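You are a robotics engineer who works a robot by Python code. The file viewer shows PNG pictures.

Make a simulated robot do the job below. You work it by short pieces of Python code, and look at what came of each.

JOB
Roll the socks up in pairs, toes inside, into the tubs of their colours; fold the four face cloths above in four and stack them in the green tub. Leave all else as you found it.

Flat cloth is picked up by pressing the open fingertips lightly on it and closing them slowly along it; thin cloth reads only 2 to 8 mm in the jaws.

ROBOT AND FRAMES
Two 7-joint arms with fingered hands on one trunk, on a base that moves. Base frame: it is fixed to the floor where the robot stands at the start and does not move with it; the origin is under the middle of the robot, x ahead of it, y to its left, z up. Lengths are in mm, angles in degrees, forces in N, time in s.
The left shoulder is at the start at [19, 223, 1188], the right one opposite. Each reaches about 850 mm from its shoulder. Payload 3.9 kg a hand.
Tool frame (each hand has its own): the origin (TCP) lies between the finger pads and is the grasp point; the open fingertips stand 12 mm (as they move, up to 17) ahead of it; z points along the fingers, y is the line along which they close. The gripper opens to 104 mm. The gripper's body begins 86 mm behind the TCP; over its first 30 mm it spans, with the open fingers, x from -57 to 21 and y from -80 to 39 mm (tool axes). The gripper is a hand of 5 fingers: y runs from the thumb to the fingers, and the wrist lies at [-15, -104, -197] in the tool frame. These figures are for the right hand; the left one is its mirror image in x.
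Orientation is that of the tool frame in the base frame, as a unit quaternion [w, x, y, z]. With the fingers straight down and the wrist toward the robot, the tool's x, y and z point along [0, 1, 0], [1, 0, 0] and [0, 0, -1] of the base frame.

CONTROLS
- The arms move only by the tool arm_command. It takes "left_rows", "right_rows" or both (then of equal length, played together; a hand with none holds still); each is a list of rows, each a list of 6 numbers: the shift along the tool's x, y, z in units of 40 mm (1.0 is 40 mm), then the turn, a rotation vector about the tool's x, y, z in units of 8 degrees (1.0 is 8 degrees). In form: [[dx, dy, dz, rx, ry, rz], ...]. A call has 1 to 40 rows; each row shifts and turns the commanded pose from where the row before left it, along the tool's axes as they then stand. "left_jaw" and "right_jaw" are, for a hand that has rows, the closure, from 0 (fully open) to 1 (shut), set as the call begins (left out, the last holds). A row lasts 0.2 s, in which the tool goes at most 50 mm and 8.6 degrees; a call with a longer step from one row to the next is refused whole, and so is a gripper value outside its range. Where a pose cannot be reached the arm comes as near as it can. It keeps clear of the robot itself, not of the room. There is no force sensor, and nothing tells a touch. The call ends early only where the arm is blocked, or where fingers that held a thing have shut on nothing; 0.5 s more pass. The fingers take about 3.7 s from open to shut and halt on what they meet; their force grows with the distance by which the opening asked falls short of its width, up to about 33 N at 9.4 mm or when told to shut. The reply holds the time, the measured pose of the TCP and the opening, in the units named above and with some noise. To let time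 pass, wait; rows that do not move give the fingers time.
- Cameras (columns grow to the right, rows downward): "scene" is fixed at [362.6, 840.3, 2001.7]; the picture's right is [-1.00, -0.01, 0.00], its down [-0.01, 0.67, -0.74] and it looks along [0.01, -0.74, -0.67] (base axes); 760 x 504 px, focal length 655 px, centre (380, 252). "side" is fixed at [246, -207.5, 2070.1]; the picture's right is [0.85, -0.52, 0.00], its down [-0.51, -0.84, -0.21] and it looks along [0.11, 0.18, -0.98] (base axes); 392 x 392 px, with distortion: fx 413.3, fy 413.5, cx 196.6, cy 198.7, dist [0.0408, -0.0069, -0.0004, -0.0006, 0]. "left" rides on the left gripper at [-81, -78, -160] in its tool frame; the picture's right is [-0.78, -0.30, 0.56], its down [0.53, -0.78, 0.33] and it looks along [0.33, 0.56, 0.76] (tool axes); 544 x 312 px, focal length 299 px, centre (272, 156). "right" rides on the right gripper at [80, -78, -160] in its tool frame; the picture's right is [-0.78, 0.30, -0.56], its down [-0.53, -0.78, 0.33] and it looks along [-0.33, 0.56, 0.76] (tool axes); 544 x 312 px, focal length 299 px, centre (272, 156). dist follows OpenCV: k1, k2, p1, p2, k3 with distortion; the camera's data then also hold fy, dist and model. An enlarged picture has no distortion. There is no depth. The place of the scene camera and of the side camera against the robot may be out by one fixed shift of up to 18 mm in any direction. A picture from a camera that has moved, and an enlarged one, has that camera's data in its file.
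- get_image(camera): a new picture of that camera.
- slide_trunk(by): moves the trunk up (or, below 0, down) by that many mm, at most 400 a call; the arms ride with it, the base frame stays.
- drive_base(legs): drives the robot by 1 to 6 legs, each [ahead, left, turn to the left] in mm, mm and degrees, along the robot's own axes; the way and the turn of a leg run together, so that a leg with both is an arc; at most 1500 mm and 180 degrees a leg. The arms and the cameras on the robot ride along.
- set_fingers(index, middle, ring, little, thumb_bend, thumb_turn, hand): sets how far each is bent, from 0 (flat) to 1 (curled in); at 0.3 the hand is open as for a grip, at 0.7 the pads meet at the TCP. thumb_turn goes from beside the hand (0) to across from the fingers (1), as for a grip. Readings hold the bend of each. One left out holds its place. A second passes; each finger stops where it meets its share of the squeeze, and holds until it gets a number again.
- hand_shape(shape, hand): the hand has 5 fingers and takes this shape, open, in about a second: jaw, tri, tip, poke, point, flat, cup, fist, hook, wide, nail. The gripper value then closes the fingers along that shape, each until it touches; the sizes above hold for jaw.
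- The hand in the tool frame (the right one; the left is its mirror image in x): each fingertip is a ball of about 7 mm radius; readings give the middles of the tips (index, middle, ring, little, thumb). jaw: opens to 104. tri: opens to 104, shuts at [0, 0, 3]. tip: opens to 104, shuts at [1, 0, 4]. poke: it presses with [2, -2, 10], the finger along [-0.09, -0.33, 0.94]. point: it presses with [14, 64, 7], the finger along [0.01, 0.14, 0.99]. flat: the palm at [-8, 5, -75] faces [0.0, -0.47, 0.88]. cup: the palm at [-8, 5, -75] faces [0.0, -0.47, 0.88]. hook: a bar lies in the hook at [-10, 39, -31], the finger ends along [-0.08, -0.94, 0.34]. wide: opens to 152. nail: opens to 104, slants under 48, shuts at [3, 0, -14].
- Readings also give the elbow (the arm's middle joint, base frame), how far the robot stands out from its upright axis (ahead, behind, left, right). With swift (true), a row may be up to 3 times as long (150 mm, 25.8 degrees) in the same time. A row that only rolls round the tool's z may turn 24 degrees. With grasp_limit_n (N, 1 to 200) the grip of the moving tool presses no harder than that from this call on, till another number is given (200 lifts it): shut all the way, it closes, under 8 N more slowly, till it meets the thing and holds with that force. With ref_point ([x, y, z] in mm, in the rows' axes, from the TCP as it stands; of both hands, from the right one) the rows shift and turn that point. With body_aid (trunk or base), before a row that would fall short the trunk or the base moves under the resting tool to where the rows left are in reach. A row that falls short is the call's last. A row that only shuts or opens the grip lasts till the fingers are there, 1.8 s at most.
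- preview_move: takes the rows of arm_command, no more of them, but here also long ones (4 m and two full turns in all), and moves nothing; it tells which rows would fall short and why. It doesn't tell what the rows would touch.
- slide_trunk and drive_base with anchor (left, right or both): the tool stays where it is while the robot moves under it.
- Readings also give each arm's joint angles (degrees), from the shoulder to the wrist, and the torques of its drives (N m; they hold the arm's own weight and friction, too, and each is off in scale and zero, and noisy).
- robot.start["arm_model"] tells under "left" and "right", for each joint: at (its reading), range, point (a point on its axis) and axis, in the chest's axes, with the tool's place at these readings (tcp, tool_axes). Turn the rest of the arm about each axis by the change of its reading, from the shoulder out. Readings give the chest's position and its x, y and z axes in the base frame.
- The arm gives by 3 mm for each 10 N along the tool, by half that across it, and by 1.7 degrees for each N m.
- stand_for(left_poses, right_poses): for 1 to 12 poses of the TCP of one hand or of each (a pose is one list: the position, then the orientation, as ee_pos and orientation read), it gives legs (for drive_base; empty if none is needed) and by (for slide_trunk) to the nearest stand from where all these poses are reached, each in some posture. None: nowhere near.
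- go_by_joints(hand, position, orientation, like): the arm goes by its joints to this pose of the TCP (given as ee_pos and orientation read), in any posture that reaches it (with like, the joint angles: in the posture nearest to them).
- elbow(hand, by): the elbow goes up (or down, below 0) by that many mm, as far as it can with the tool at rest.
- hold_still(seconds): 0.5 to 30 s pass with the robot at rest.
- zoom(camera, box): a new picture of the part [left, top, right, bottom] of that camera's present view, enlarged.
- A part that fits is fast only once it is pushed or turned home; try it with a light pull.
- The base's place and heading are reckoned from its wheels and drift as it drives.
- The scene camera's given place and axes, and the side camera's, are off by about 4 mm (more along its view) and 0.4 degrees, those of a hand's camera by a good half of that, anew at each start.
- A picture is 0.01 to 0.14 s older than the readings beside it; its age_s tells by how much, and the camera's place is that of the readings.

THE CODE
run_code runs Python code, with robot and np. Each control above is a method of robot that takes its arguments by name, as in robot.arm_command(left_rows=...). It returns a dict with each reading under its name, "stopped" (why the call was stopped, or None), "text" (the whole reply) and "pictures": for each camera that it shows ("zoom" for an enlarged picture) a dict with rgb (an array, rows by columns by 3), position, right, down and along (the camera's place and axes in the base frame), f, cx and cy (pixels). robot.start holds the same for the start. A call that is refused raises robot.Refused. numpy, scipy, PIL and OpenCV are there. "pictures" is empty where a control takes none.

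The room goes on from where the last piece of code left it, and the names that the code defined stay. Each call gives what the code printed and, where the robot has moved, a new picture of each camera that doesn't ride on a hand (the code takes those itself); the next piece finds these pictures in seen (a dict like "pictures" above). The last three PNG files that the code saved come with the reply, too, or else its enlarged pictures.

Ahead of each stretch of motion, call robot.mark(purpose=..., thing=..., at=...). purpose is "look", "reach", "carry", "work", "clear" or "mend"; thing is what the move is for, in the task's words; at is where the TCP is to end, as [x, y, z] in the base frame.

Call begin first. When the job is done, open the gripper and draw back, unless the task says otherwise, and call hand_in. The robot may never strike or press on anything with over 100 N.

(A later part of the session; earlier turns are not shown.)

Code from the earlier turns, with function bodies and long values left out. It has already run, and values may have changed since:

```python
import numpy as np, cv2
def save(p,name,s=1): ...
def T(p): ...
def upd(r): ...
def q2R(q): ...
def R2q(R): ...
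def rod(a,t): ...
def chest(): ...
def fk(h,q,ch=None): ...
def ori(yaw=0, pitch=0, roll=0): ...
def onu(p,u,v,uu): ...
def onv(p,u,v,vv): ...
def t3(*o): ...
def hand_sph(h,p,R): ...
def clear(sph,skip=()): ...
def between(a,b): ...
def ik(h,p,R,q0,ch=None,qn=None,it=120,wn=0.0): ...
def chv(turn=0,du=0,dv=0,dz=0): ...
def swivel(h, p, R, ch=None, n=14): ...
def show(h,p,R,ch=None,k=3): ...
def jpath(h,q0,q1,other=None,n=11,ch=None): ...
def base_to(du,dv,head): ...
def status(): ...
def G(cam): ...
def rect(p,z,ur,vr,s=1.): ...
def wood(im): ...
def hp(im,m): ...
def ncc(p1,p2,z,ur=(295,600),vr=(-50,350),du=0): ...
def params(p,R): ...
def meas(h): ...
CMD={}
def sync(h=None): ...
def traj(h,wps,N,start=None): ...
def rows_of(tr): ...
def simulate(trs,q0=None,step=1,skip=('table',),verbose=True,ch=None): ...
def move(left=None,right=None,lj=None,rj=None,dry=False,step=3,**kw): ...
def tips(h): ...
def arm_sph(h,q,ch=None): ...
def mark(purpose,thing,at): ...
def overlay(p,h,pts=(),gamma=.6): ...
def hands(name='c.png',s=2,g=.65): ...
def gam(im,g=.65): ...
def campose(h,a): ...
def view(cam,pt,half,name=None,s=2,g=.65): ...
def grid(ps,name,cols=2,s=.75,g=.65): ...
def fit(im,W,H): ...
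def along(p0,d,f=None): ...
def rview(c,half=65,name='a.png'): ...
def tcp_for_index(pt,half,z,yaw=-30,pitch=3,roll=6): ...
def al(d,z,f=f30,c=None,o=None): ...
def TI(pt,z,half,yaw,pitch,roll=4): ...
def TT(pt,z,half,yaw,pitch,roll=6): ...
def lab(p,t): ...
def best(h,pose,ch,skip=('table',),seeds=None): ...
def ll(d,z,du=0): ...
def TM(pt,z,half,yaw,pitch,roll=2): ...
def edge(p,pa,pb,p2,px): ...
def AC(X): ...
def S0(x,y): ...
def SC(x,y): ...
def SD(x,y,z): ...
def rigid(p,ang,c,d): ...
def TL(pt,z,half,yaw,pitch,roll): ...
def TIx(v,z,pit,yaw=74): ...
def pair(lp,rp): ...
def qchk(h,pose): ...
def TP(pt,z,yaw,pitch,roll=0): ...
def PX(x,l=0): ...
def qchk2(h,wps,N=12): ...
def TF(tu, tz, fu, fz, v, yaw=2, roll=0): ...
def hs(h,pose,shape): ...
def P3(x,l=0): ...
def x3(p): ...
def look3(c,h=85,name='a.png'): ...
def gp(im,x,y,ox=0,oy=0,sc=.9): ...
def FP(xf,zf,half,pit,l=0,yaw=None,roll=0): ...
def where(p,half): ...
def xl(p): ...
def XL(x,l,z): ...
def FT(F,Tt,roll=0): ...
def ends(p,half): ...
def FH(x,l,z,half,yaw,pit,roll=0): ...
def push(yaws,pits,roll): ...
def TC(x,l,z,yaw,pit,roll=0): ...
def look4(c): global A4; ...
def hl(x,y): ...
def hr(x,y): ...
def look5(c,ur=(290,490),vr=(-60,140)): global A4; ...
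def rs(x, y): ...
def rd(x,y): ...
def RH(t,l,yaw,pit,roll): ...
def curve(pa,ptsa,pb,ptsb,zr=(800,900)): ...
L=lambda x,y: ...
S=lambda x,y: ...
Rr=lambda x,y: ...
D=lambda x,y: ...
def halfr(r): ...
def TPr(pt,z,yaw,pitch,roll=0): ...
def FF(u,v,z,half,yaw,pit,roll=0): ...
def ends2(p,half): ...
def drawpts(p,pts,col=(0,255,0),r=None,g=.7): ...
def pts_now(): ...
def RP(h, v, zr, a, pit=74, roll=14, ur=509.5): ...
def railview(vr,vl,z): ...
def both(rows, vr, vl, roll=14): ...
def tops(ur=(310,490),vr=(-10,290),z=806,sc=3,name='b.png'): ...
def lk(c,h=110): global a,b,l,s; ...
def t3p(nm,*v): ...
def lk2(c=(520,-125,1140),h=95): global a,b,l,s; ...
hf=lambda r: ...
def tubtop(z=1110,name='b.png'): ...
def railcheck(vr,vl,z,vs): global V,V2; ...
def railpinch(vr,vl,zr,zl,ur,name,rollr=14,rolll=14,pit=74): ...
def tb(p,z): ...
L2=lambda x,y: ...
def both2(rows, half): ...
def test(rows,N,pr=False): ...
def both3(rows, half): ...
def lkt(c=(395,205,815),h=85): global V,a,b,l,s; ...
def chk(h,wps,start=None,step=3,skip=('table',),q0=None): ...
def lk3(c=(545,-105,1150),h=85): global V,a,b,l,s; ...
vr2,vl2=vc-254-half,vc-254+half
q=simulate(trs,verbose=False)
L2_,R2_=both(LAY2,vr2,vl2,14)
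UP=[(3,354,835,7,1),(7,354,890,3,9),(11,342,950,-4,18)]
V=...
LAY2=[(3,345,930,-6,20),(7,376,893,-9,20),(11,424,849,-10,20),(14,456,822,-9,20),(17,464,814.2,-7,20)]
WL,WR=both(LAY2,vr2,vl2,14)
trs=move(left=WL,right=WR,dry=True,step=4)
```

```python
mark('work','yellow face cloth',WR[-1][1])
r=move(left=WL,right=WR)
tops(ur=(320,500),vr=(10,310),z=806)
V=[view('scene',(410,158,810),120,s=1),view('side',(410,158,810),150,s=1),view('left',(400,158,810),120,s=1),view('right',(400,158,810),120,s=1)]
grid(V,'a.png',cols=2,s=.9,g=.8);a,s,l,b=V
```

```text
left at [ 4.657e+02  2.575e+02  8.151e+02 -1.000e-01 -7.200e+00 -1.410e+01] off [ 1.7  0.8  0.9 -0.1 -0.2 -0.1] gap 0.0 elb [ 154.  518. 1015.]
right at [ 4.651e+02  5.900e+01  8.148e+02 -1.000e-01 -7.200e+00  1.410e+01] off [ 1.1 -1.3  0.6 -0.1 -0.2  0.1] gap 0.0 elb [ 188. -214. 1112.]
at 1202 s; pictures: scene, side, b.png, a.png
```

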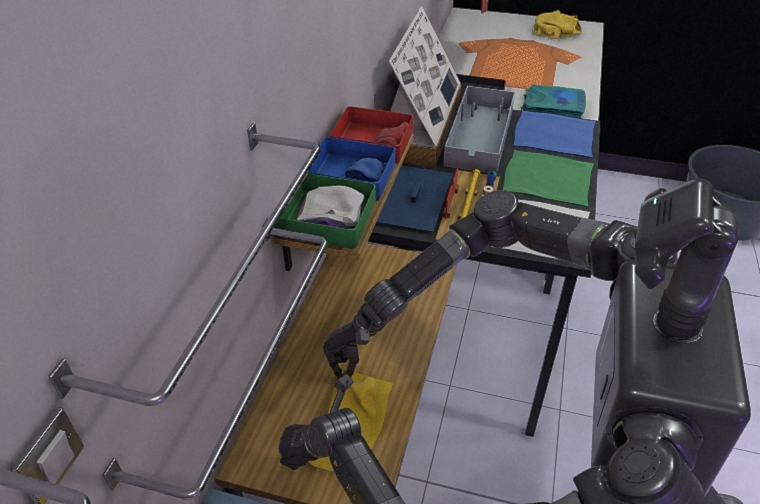

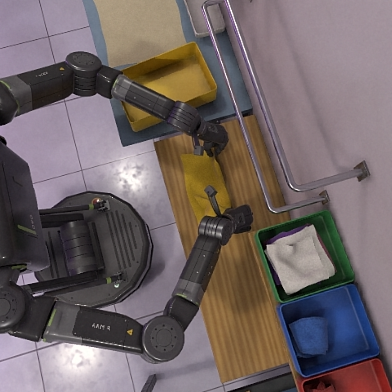

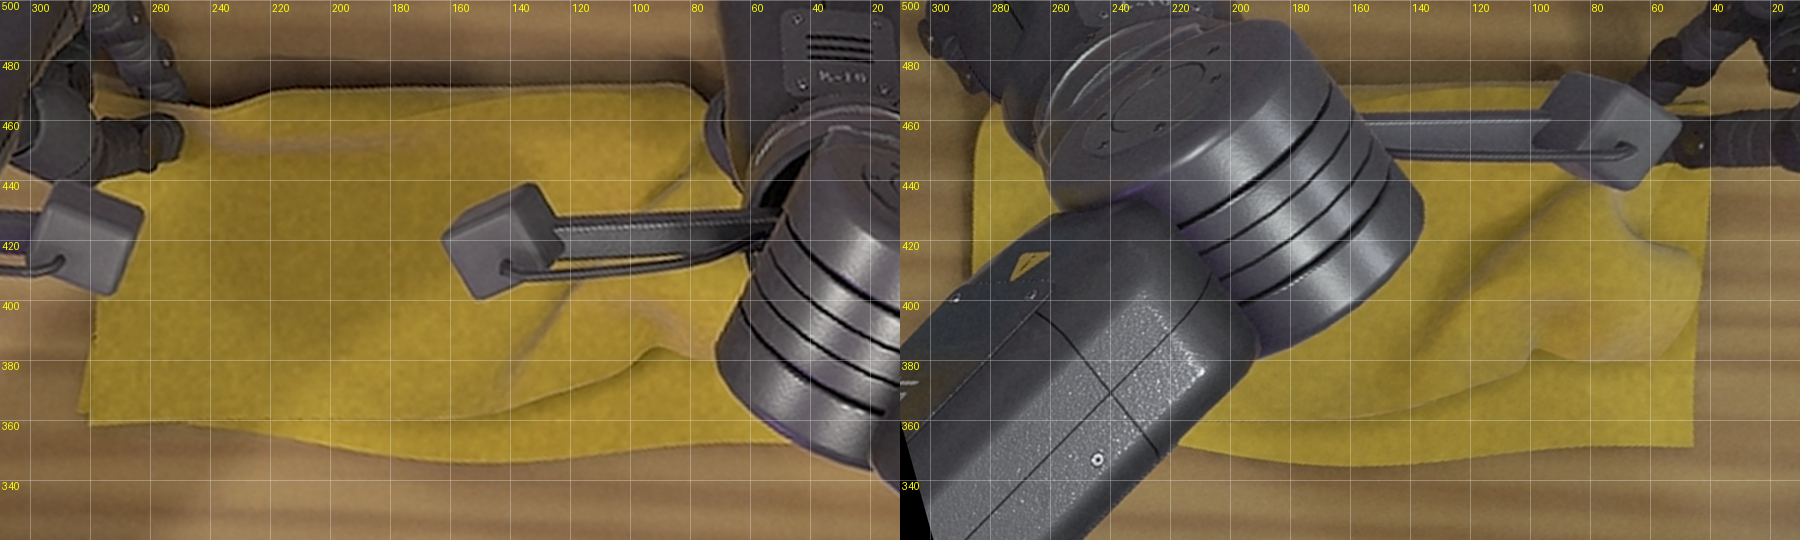

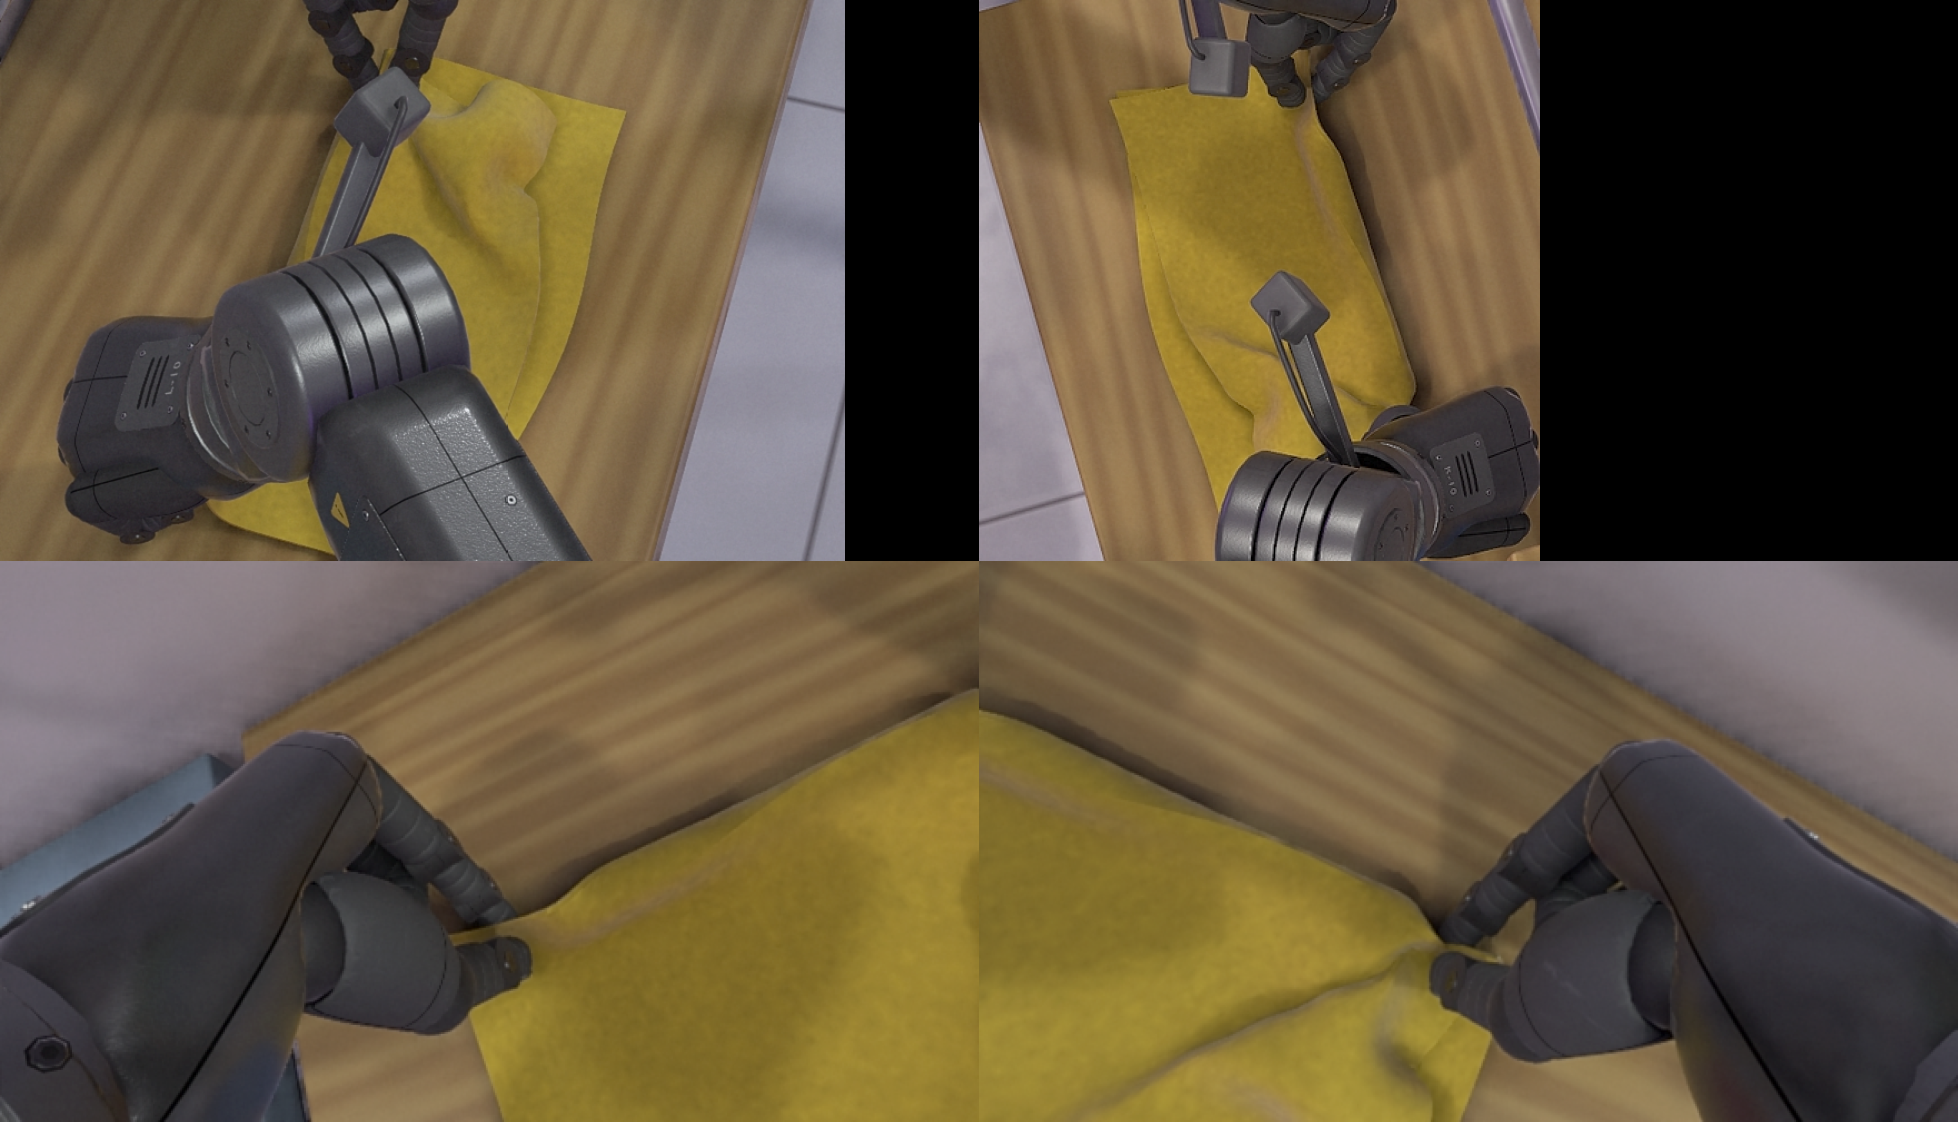

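```python
V=[view('scene',(410,75,812),50,s=1),view('side',(400,95,812),55,s=1),view('left',(410,95,812),55,s=1),view('right',(425,70,812),42,s=1)]
grid(V,'a.png',cols=2,s=.9,g=1.0);a,s,l,b=V
im=V[0]['rgb'].astype(float);g_=im[...,0]*.6+im[...,1]*.4;lo,hi=np.percentile(g_,[2,99.5]);save(cv2.resize(np.clip((g_-lo)/(hi-lo)*255,0,255).astype(np.uint8),None,fx=2,fy=2)[...,None].repeat(3,2),'c.png')
```

```text
at 1202 s; pictures: a.png, c.png
```

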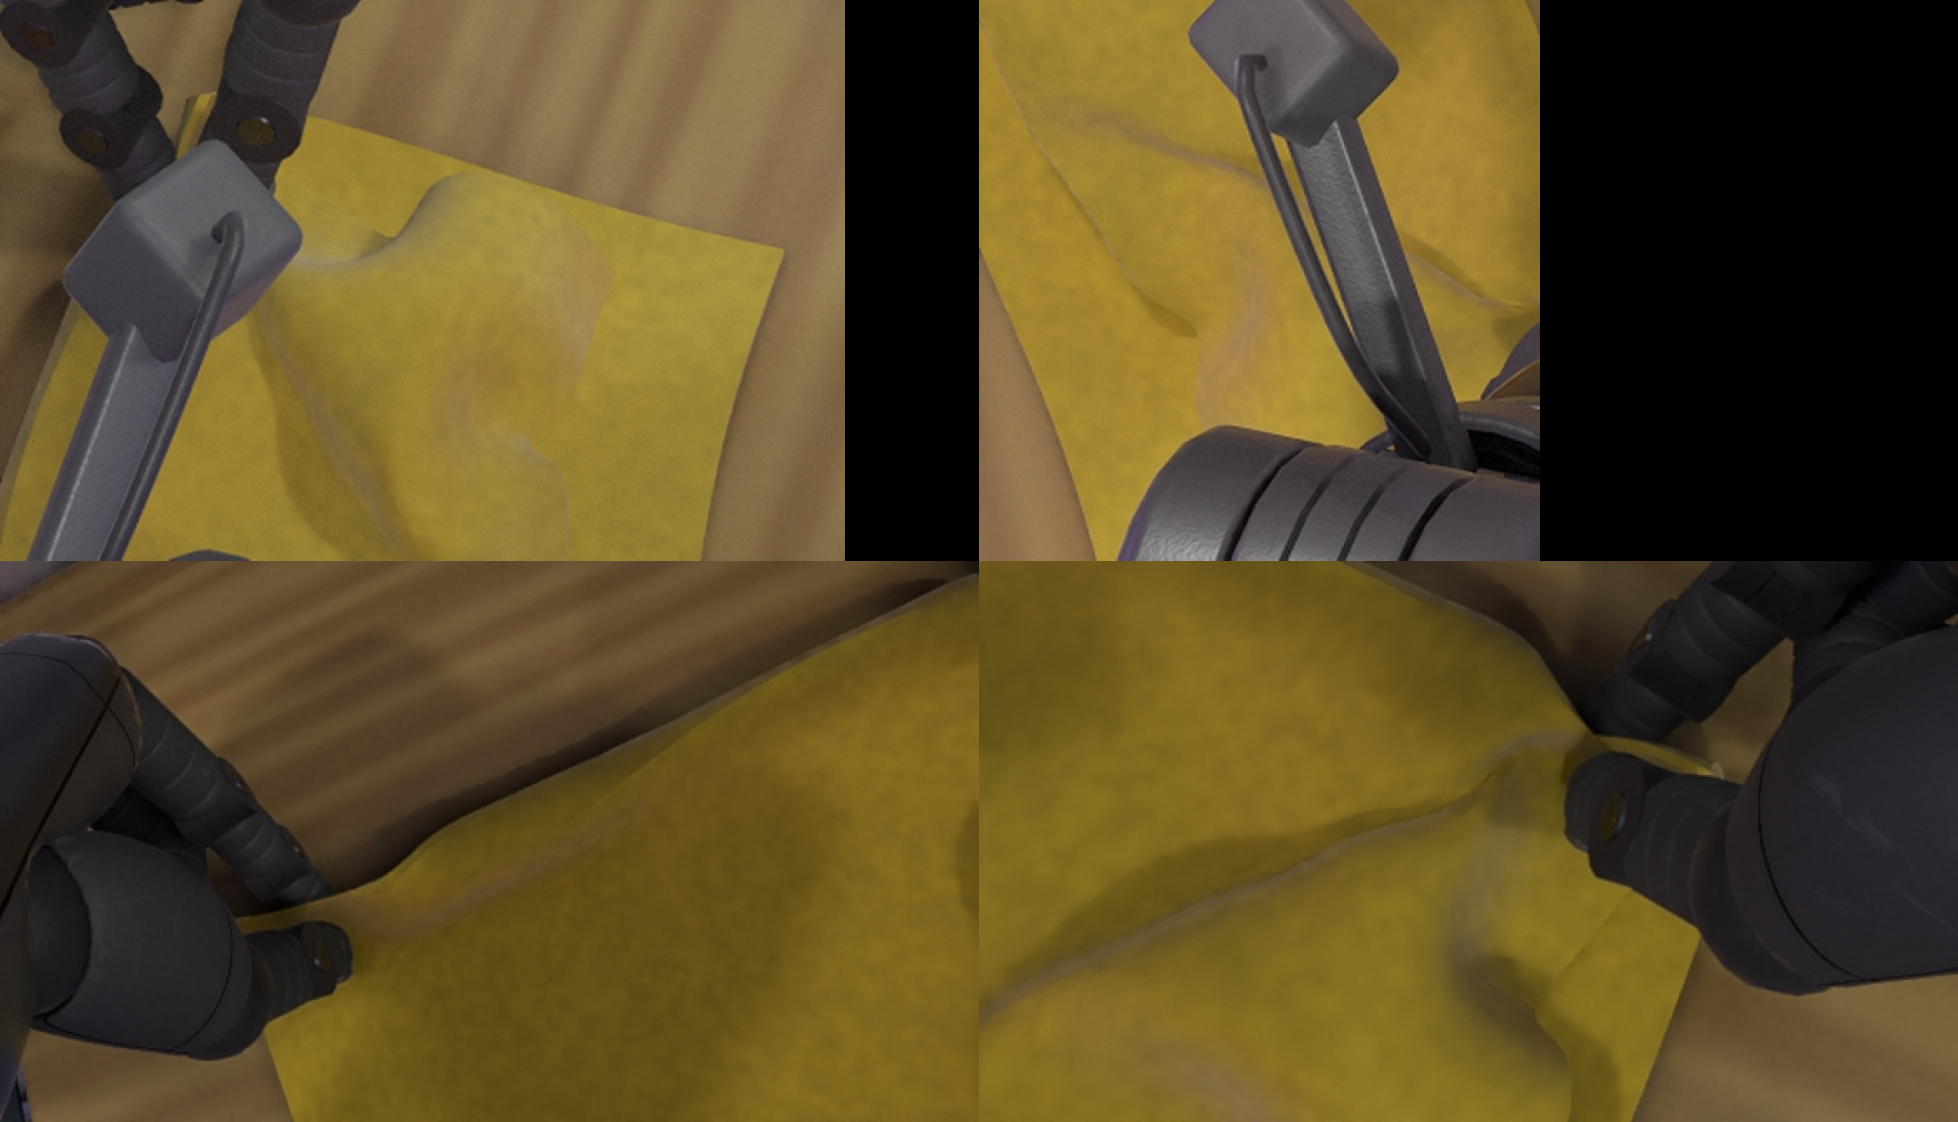

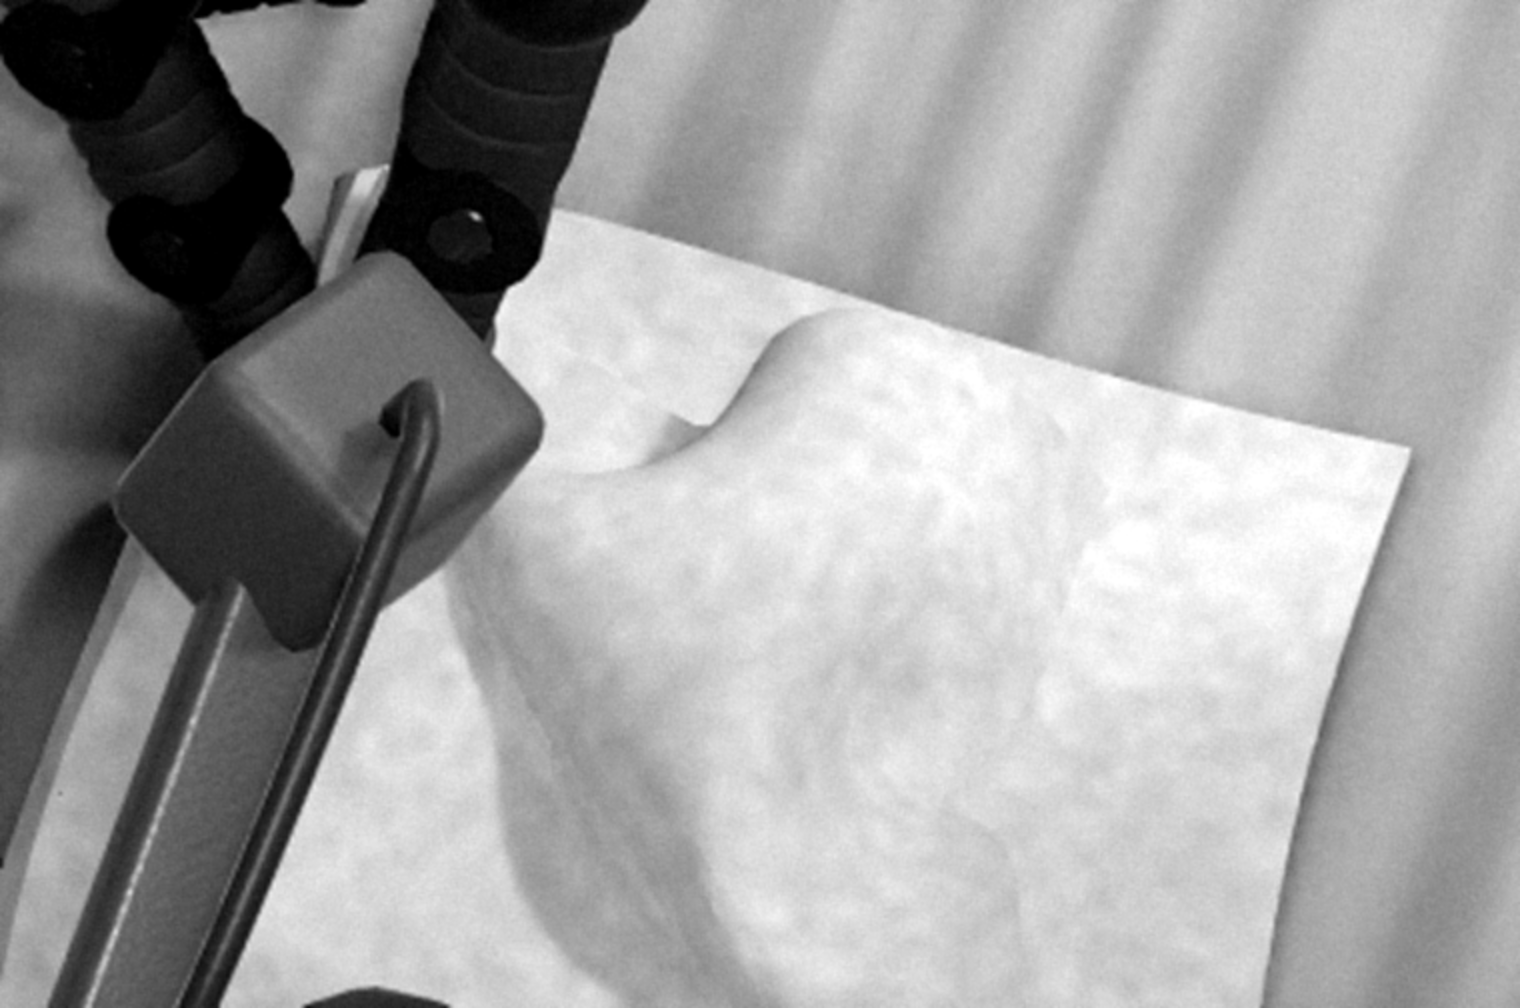

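```python
cR=CMD['right'].copy();cL=CMD['left'].copy()
WR=[(3,cR+[7,0,2,0,0,0]),(7,cR+[9,4,26,4,2,-2]),(14,[440,112,858,44,0,-5]),(20,[420,152,842,80,-1,-21]),(24,[416,161,822,88,-1,-25])]
WL=[(3,cL+[7,0,2,0,0,0]),(7,cL+[8,2,30,0,3,0]),(13,[420,285,935,-4,12,-14]),(19,[345,365,1015,-10,30,-15]),(24,[310,410,1035,-14,38,-16])]
trs=move(left=WL,right=WR,dry=True,step=2)
```

```text
max step 25.7 7.7
 0 l [ 54  26 -62  80  42 -63  53] e0 [(51, 'tray', 'palm'), (53, 'ltable', 'kn')] | r [ 77  32 -98  81  57 -45  69] e0 [(53, 'shelf', 'wrist'), (72, 'tubs', 'wrist')] | (67, 'cam', 'cam')
 2 l [ 55  26 -62  79  42 -62  52] e0 [(51, 'tray', 'palm'), (54, 'ltable', 'kn')] | r [ 77  31 -98  79  58 -45  68] e0 [(49, 'shelf', 'wrist'), (68, 'tubs', 'wrist')] | (67, 'cam', 'cam')
 4 l [ 55  26 -62  79  42 -62  52] e0 [(52, 'tray', 'palm'), (56, 'ltable', 'kn')] | r [ 77  31 -98  79  58 -45  67] e0 [(45, 'shelf', 'wrist'), (64, 'tubs', 'wrist')] | (66, 'cam', 'cam')
 6 l [ 56  27 -61  81  42 -63  53] e0 [(54, 'tray', 'palm'), (61, 'ltable', 'lit')] | r [ 79  32 -98  81  59 -46  65] e0 [(39, 'shelf', 'wrist'), (56, 'tubs', 'wrist')] | (64, 'cam', 'cam')
 8 l [ 56  29 -61  86  40 -64  55] e0 [(56, 'tray', 'kn'), (72, 'ltable', 'lit')] | r [ 80  32 -99  82  59 -46  62] e0 [(38, 'shelf', 'wrist'), (54, 'tubs', 'wrist')] | (63, 'cam', 'cam')
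10 l [ 55  34 -60  96  37 -65  58] e0 [(62, 'tray', 'kn'), (94, 'ltable', 'lit')] | r [  82   31 -101   84   60  -45   52] e0 [(47, 'shelf', 'wrist'), (61, 'tubs', 'wrist')] | (68, 'cam', 'cam')
12 l [ 53  40 -58 107  33 -65  61] e0 [(75, 'tray', 'lit'), (124, 'ltable', 'lit')] | r [  84   30 -103   86   61  -42   40] e0 [(62, 'shelf', 'wrist'), (74, 'tubs', 'wrist')] | (89, 'cam', 'cam')
14 l [ 51  46 -56 117  30 -63  62] e0 [(94, 'tray', 'lit'), (124, 'lrail2', 'kn')] | r [  86   29 -105   88   63  -39   28] e0 [(76, 'shelf', 'wrist'), (86, 'tubs', 'fore')] | (123, 'cam', 'cam')
16 l [ 47  56 -53 126  29 -57  64] e0 [(93, 'tray', 'thm'), (121, 'lrail2', 'lit')] | r [  87   28 -108   89   65  -35   15] e0 [(85, 'shelf', 'fore'), (94, 'tubs', 'fore')] | (169, 'fm', 'kn')
18 l [ 42  68 -48 133  27 -46  67] e0 [(99, 'tray', 'thm'), (124, 'lrail2', 'lit')] | r [  87   26 -110   89   67  -31    1] e0 [(94, 'shelf', 'fore'), (104, 'tubs', 'fore')] | (205, 'fm', 'kn')
20 l [ 35  78 -44 136  21 -34  73] e0 [(106, 'tray', 'thm'), (135, 'lrail2', 'lit')] | r [  88   25 -112   89   69  -26   -9] e0 [(99, 'shelf', 'fore'), (110, 'tubs', 'fore')] | (235, 'fm', 'kn')
22 l [ 26  89 -40 136   3 -22  93] e0 [(112, 'tray', 'thm'), (149, 'lrail2', 'lit')] | r [  87   25 -114   88   70  -23  -15] e0 [(104, 'shelf', 'fore'), (114, 'tubs', 'fore')] | (265, 'fm', 'heel')
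24 l [ 26  94 -43 136 -17 -18 113] e0 [(114, 'tray', 'thm'), (157, 'lrail2', 'lit')] | r [  86   24 -115   88   70  -21  -18] e0 [(107, 'shelf', 'fore'), (117, 'tubs', 'fore')] | (281, 'fm', 'heel')
every row is in reach
left fingertips at the last pose, as now bent (base frame): [[414.0, 309.0, 1036.0], [390.0, 352.0, 1075.0], [397.0, 369.0, 1076.0], [401.0, 381.0, 1076.0], [404.0, 316.0, 1027.0]]
right fingertips at the last pose, as now bent (base frame): [[447.0, 48.0, 818.0], [427.0, 47.0, 879.0], [438.0, 42.0, 892.0], [447.0, 39.0, 901.0], [443.0, 35.0, 819.0]]
at 1202 s; pictures: scene, side
```

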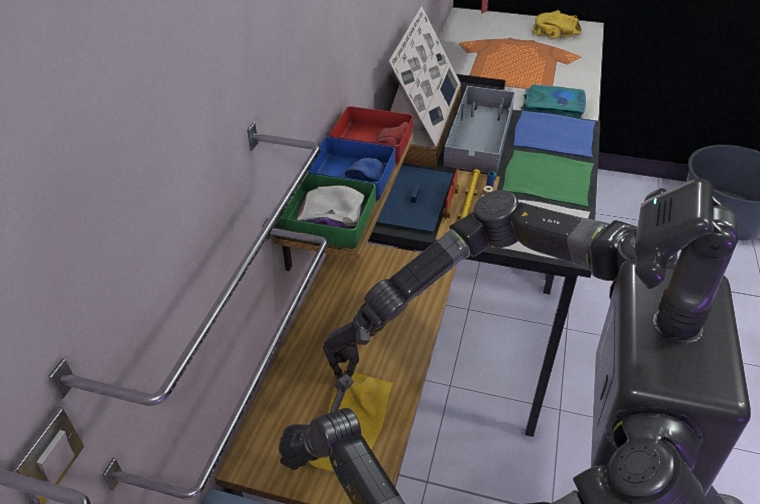

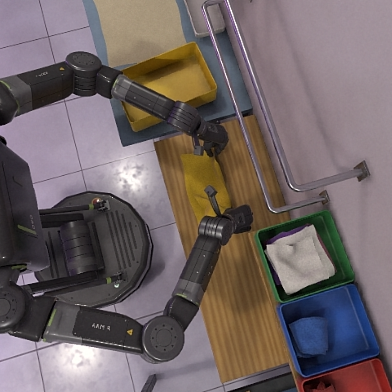

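```python
WR[-1]=(24,[416,161,826,88,-1,-25])
WL=[(3,cL+[7,0,2,0,0,0]),(7,cL+[8,2,30,0,3,0]),(13,[425,282,935,-4,12,-14]),(19,[370,355,1012,-10,29,-15]),(24,[345,400,1030,-14,38,-16])]
mark('reach','yellow face cloth',WR[-1][1])
r=move(left=WL,right=WR,lj=0,rj=0.52)
tops(ur=(320,500),vr=(10,310),z=805)
V=[view('scene',(415,160,810),120,s=1),view('side',(415,160,810),150,s=1),view('left',(415,160,810),120,s=1),view('right',(415,160,810),90,s=1)]
grid(V,'a.png',cols=2,s=.9,g=.8);a,s,l,b=V;print(np.round(tips('right')[[0,4]],1))
```

```text
left at [ 347.2  401.2 1030.3  -13.9   38.   -15.9] off [ 2.2  1.2  0.3  0.1 -0.   0.1] gap 93.1 elb [ -55.  711. 1147.]
right at [417.3 159.7 826.3  87.9  -1.1 -24.7] off [ 1.3 -1.3  0.3 -0.1 -0.1  0.3] gap 50.4 elb [ 214. -176. 1152.]
[[420.8 191.8 821.8]
 [417.2 127.6 824.8]]
at 1209 s; pictures: scene, side, b.png, a.png
```

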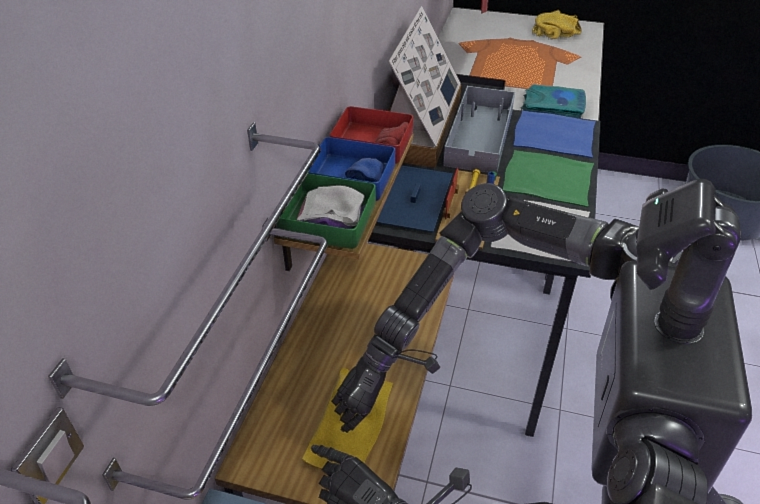

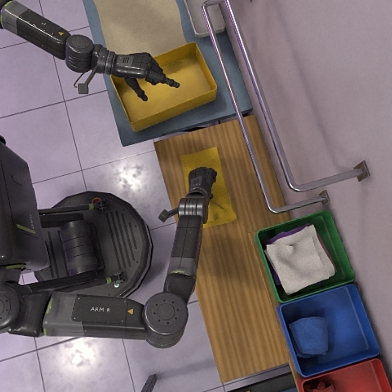

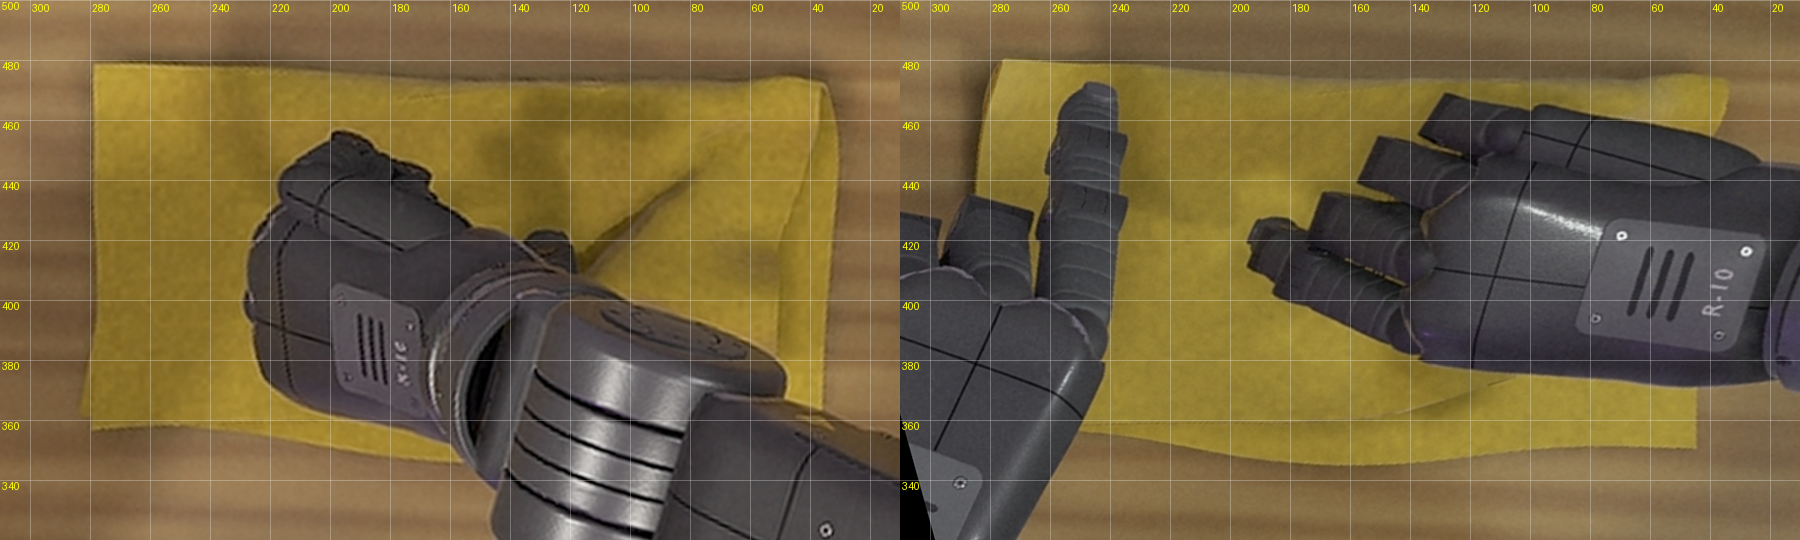

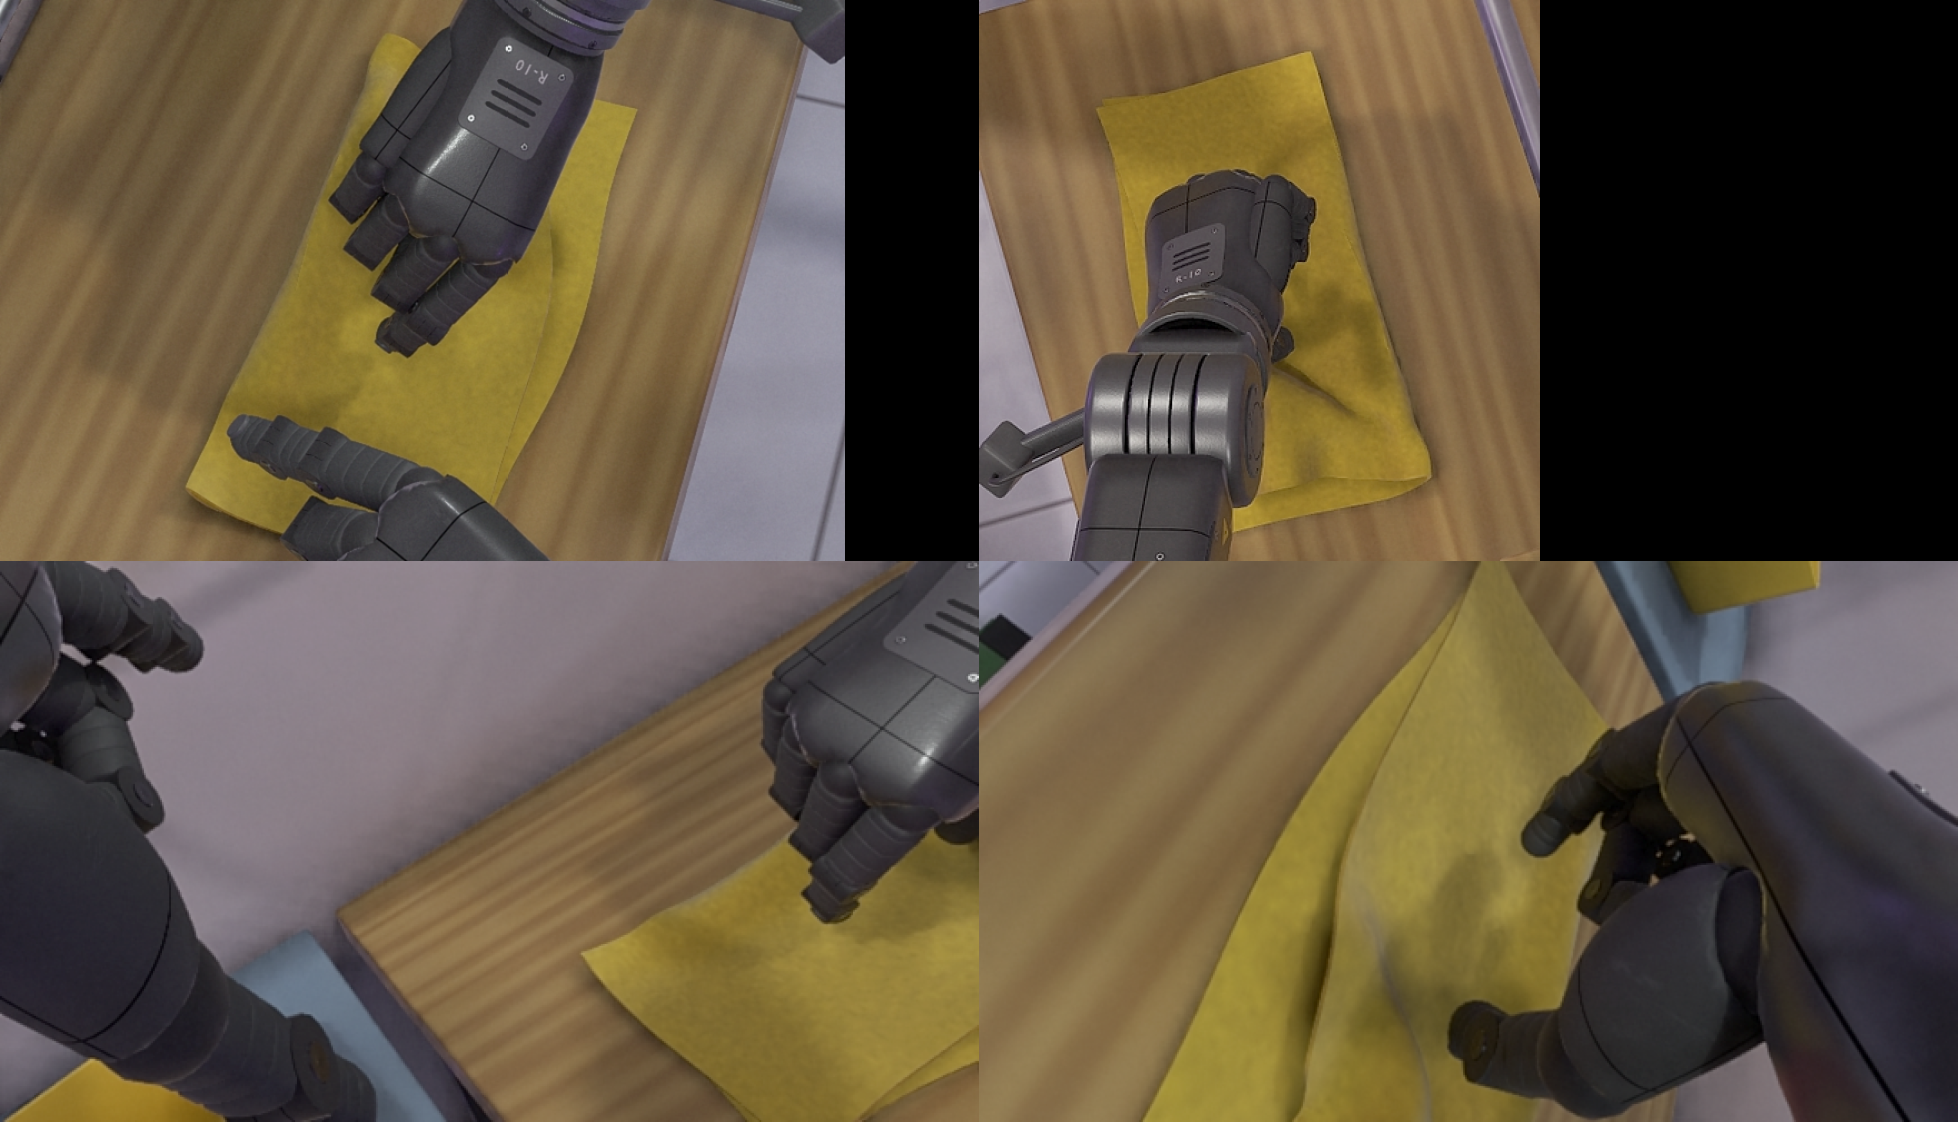

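```python
r=move(right=[(4,[416,161,812.3,88,-0.7,-25])])
print(np.round(tips('right')[[0,4]],1))
lkt((417,160,808),70)
```

```text
right at [417.3 158.9 813.   87.9  -1.1 -24.7] off [ 1.3 -2.1  0.7 -0.1 -0.4  0.3] gap 50.4 elb [ 213. -174. 1144.]
[[420.8 191.  808.5]
 [417.2 126.9 811.5]]
at 1213 s; pictures: scene, side, a.png
```

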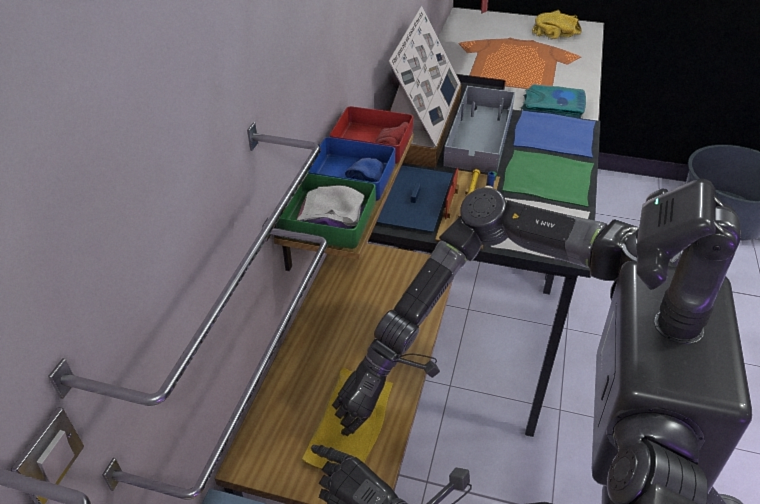

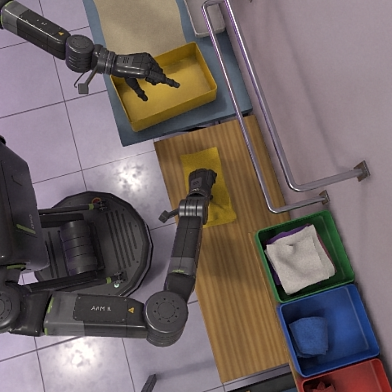

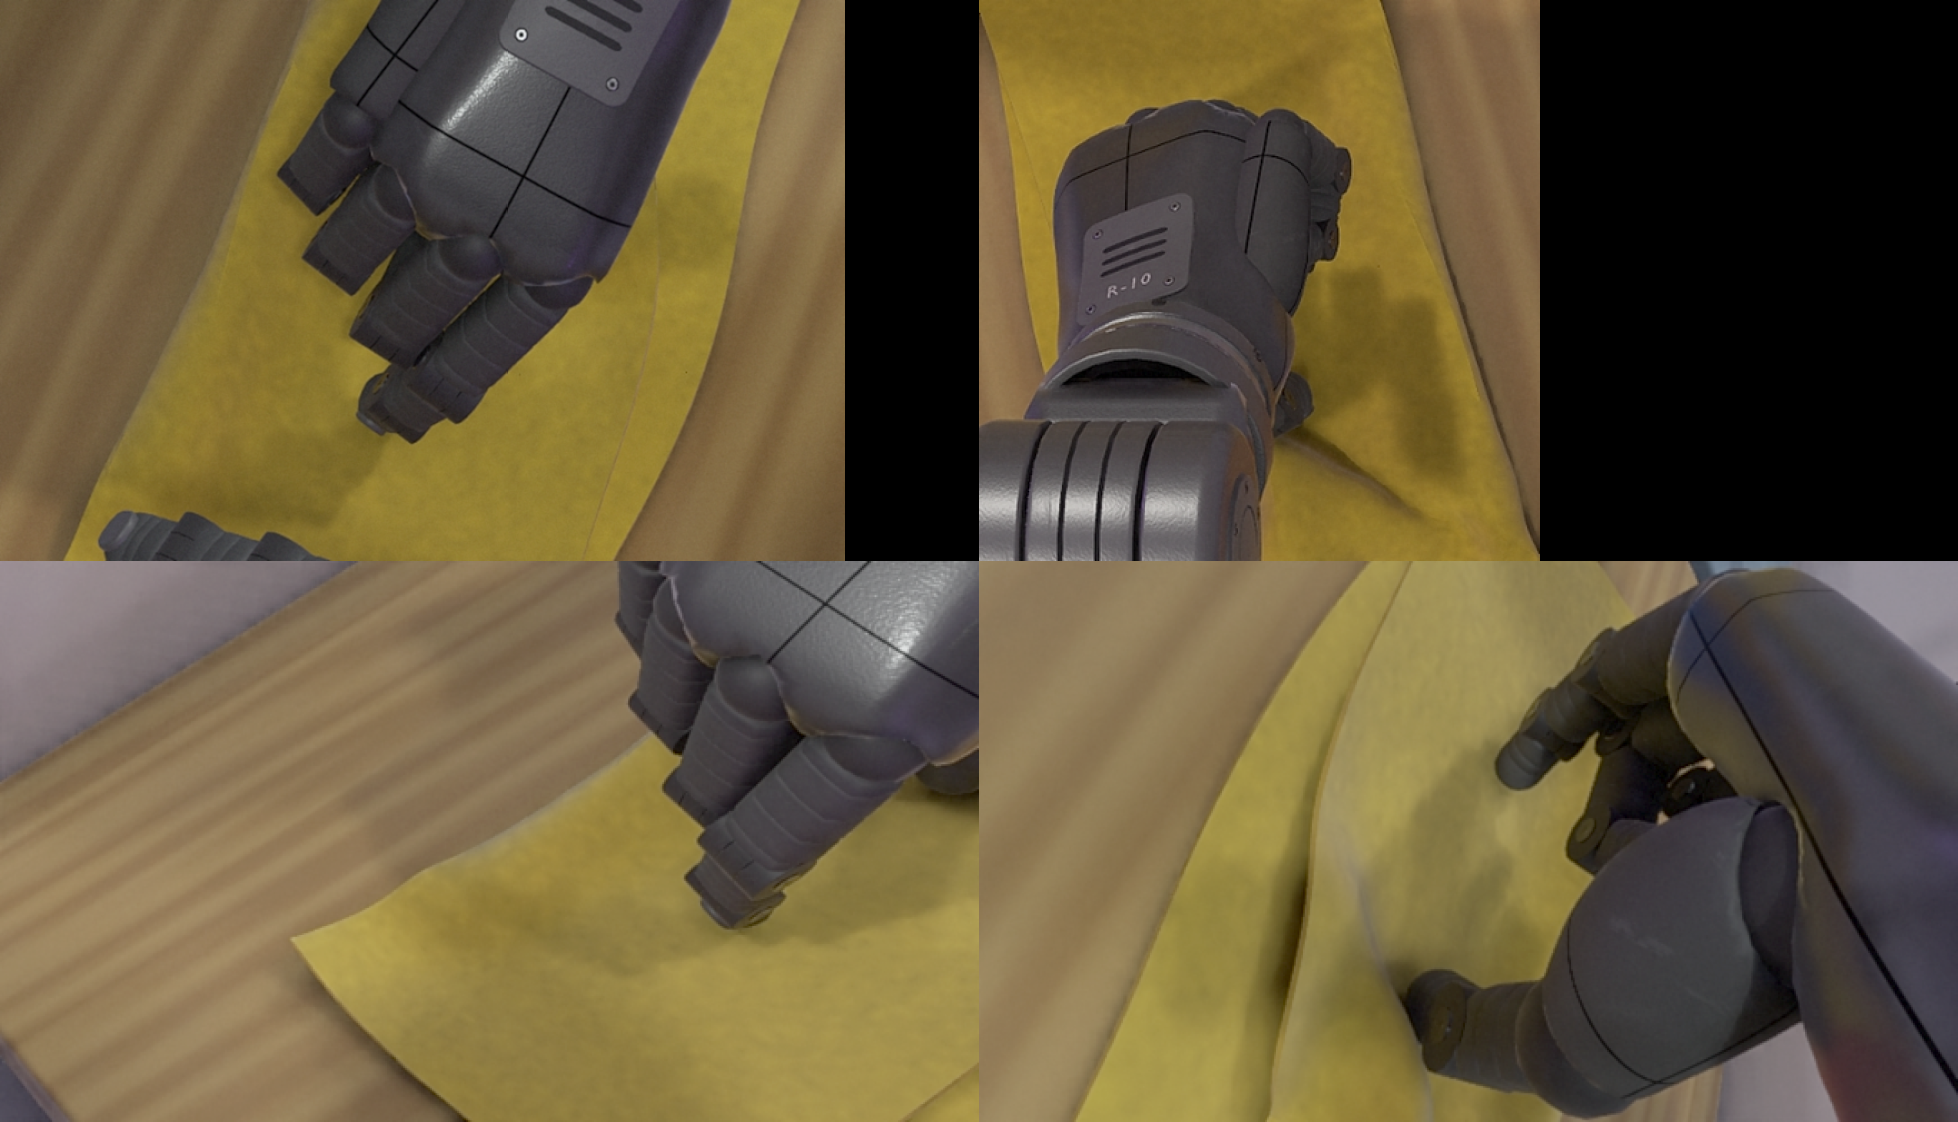

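```python
mark('work','yellow face cloth',[416,161,812])
r=move(right=[(1,[416,161.3,811.9,88,-0.3,-25]),(7,[416,161.3,812.0,88,-0.6,-25])],rj=0.76,grasp_limit_n=7)
print(np.round(tips('right')[[0,4]],1))
lkt((417,160,808),85)
tops(ur=(320,500),vr=(10,310),z=805)
```

```text
right at [ 4.168e+02  1.597e+02  8.124e+02  8.780e+01 -6.000e-01 -2.500e+01] off [ 0.8 -1.6  0.4 -0.2 -0.   0. ] gap 19.2 elb [ 213. -175. 1141.]
[[418.3 173.5 809.5]
 [417.7 143.9 810.2]]
at 1216 s; pictures: scene, side, a.png, b.png
```

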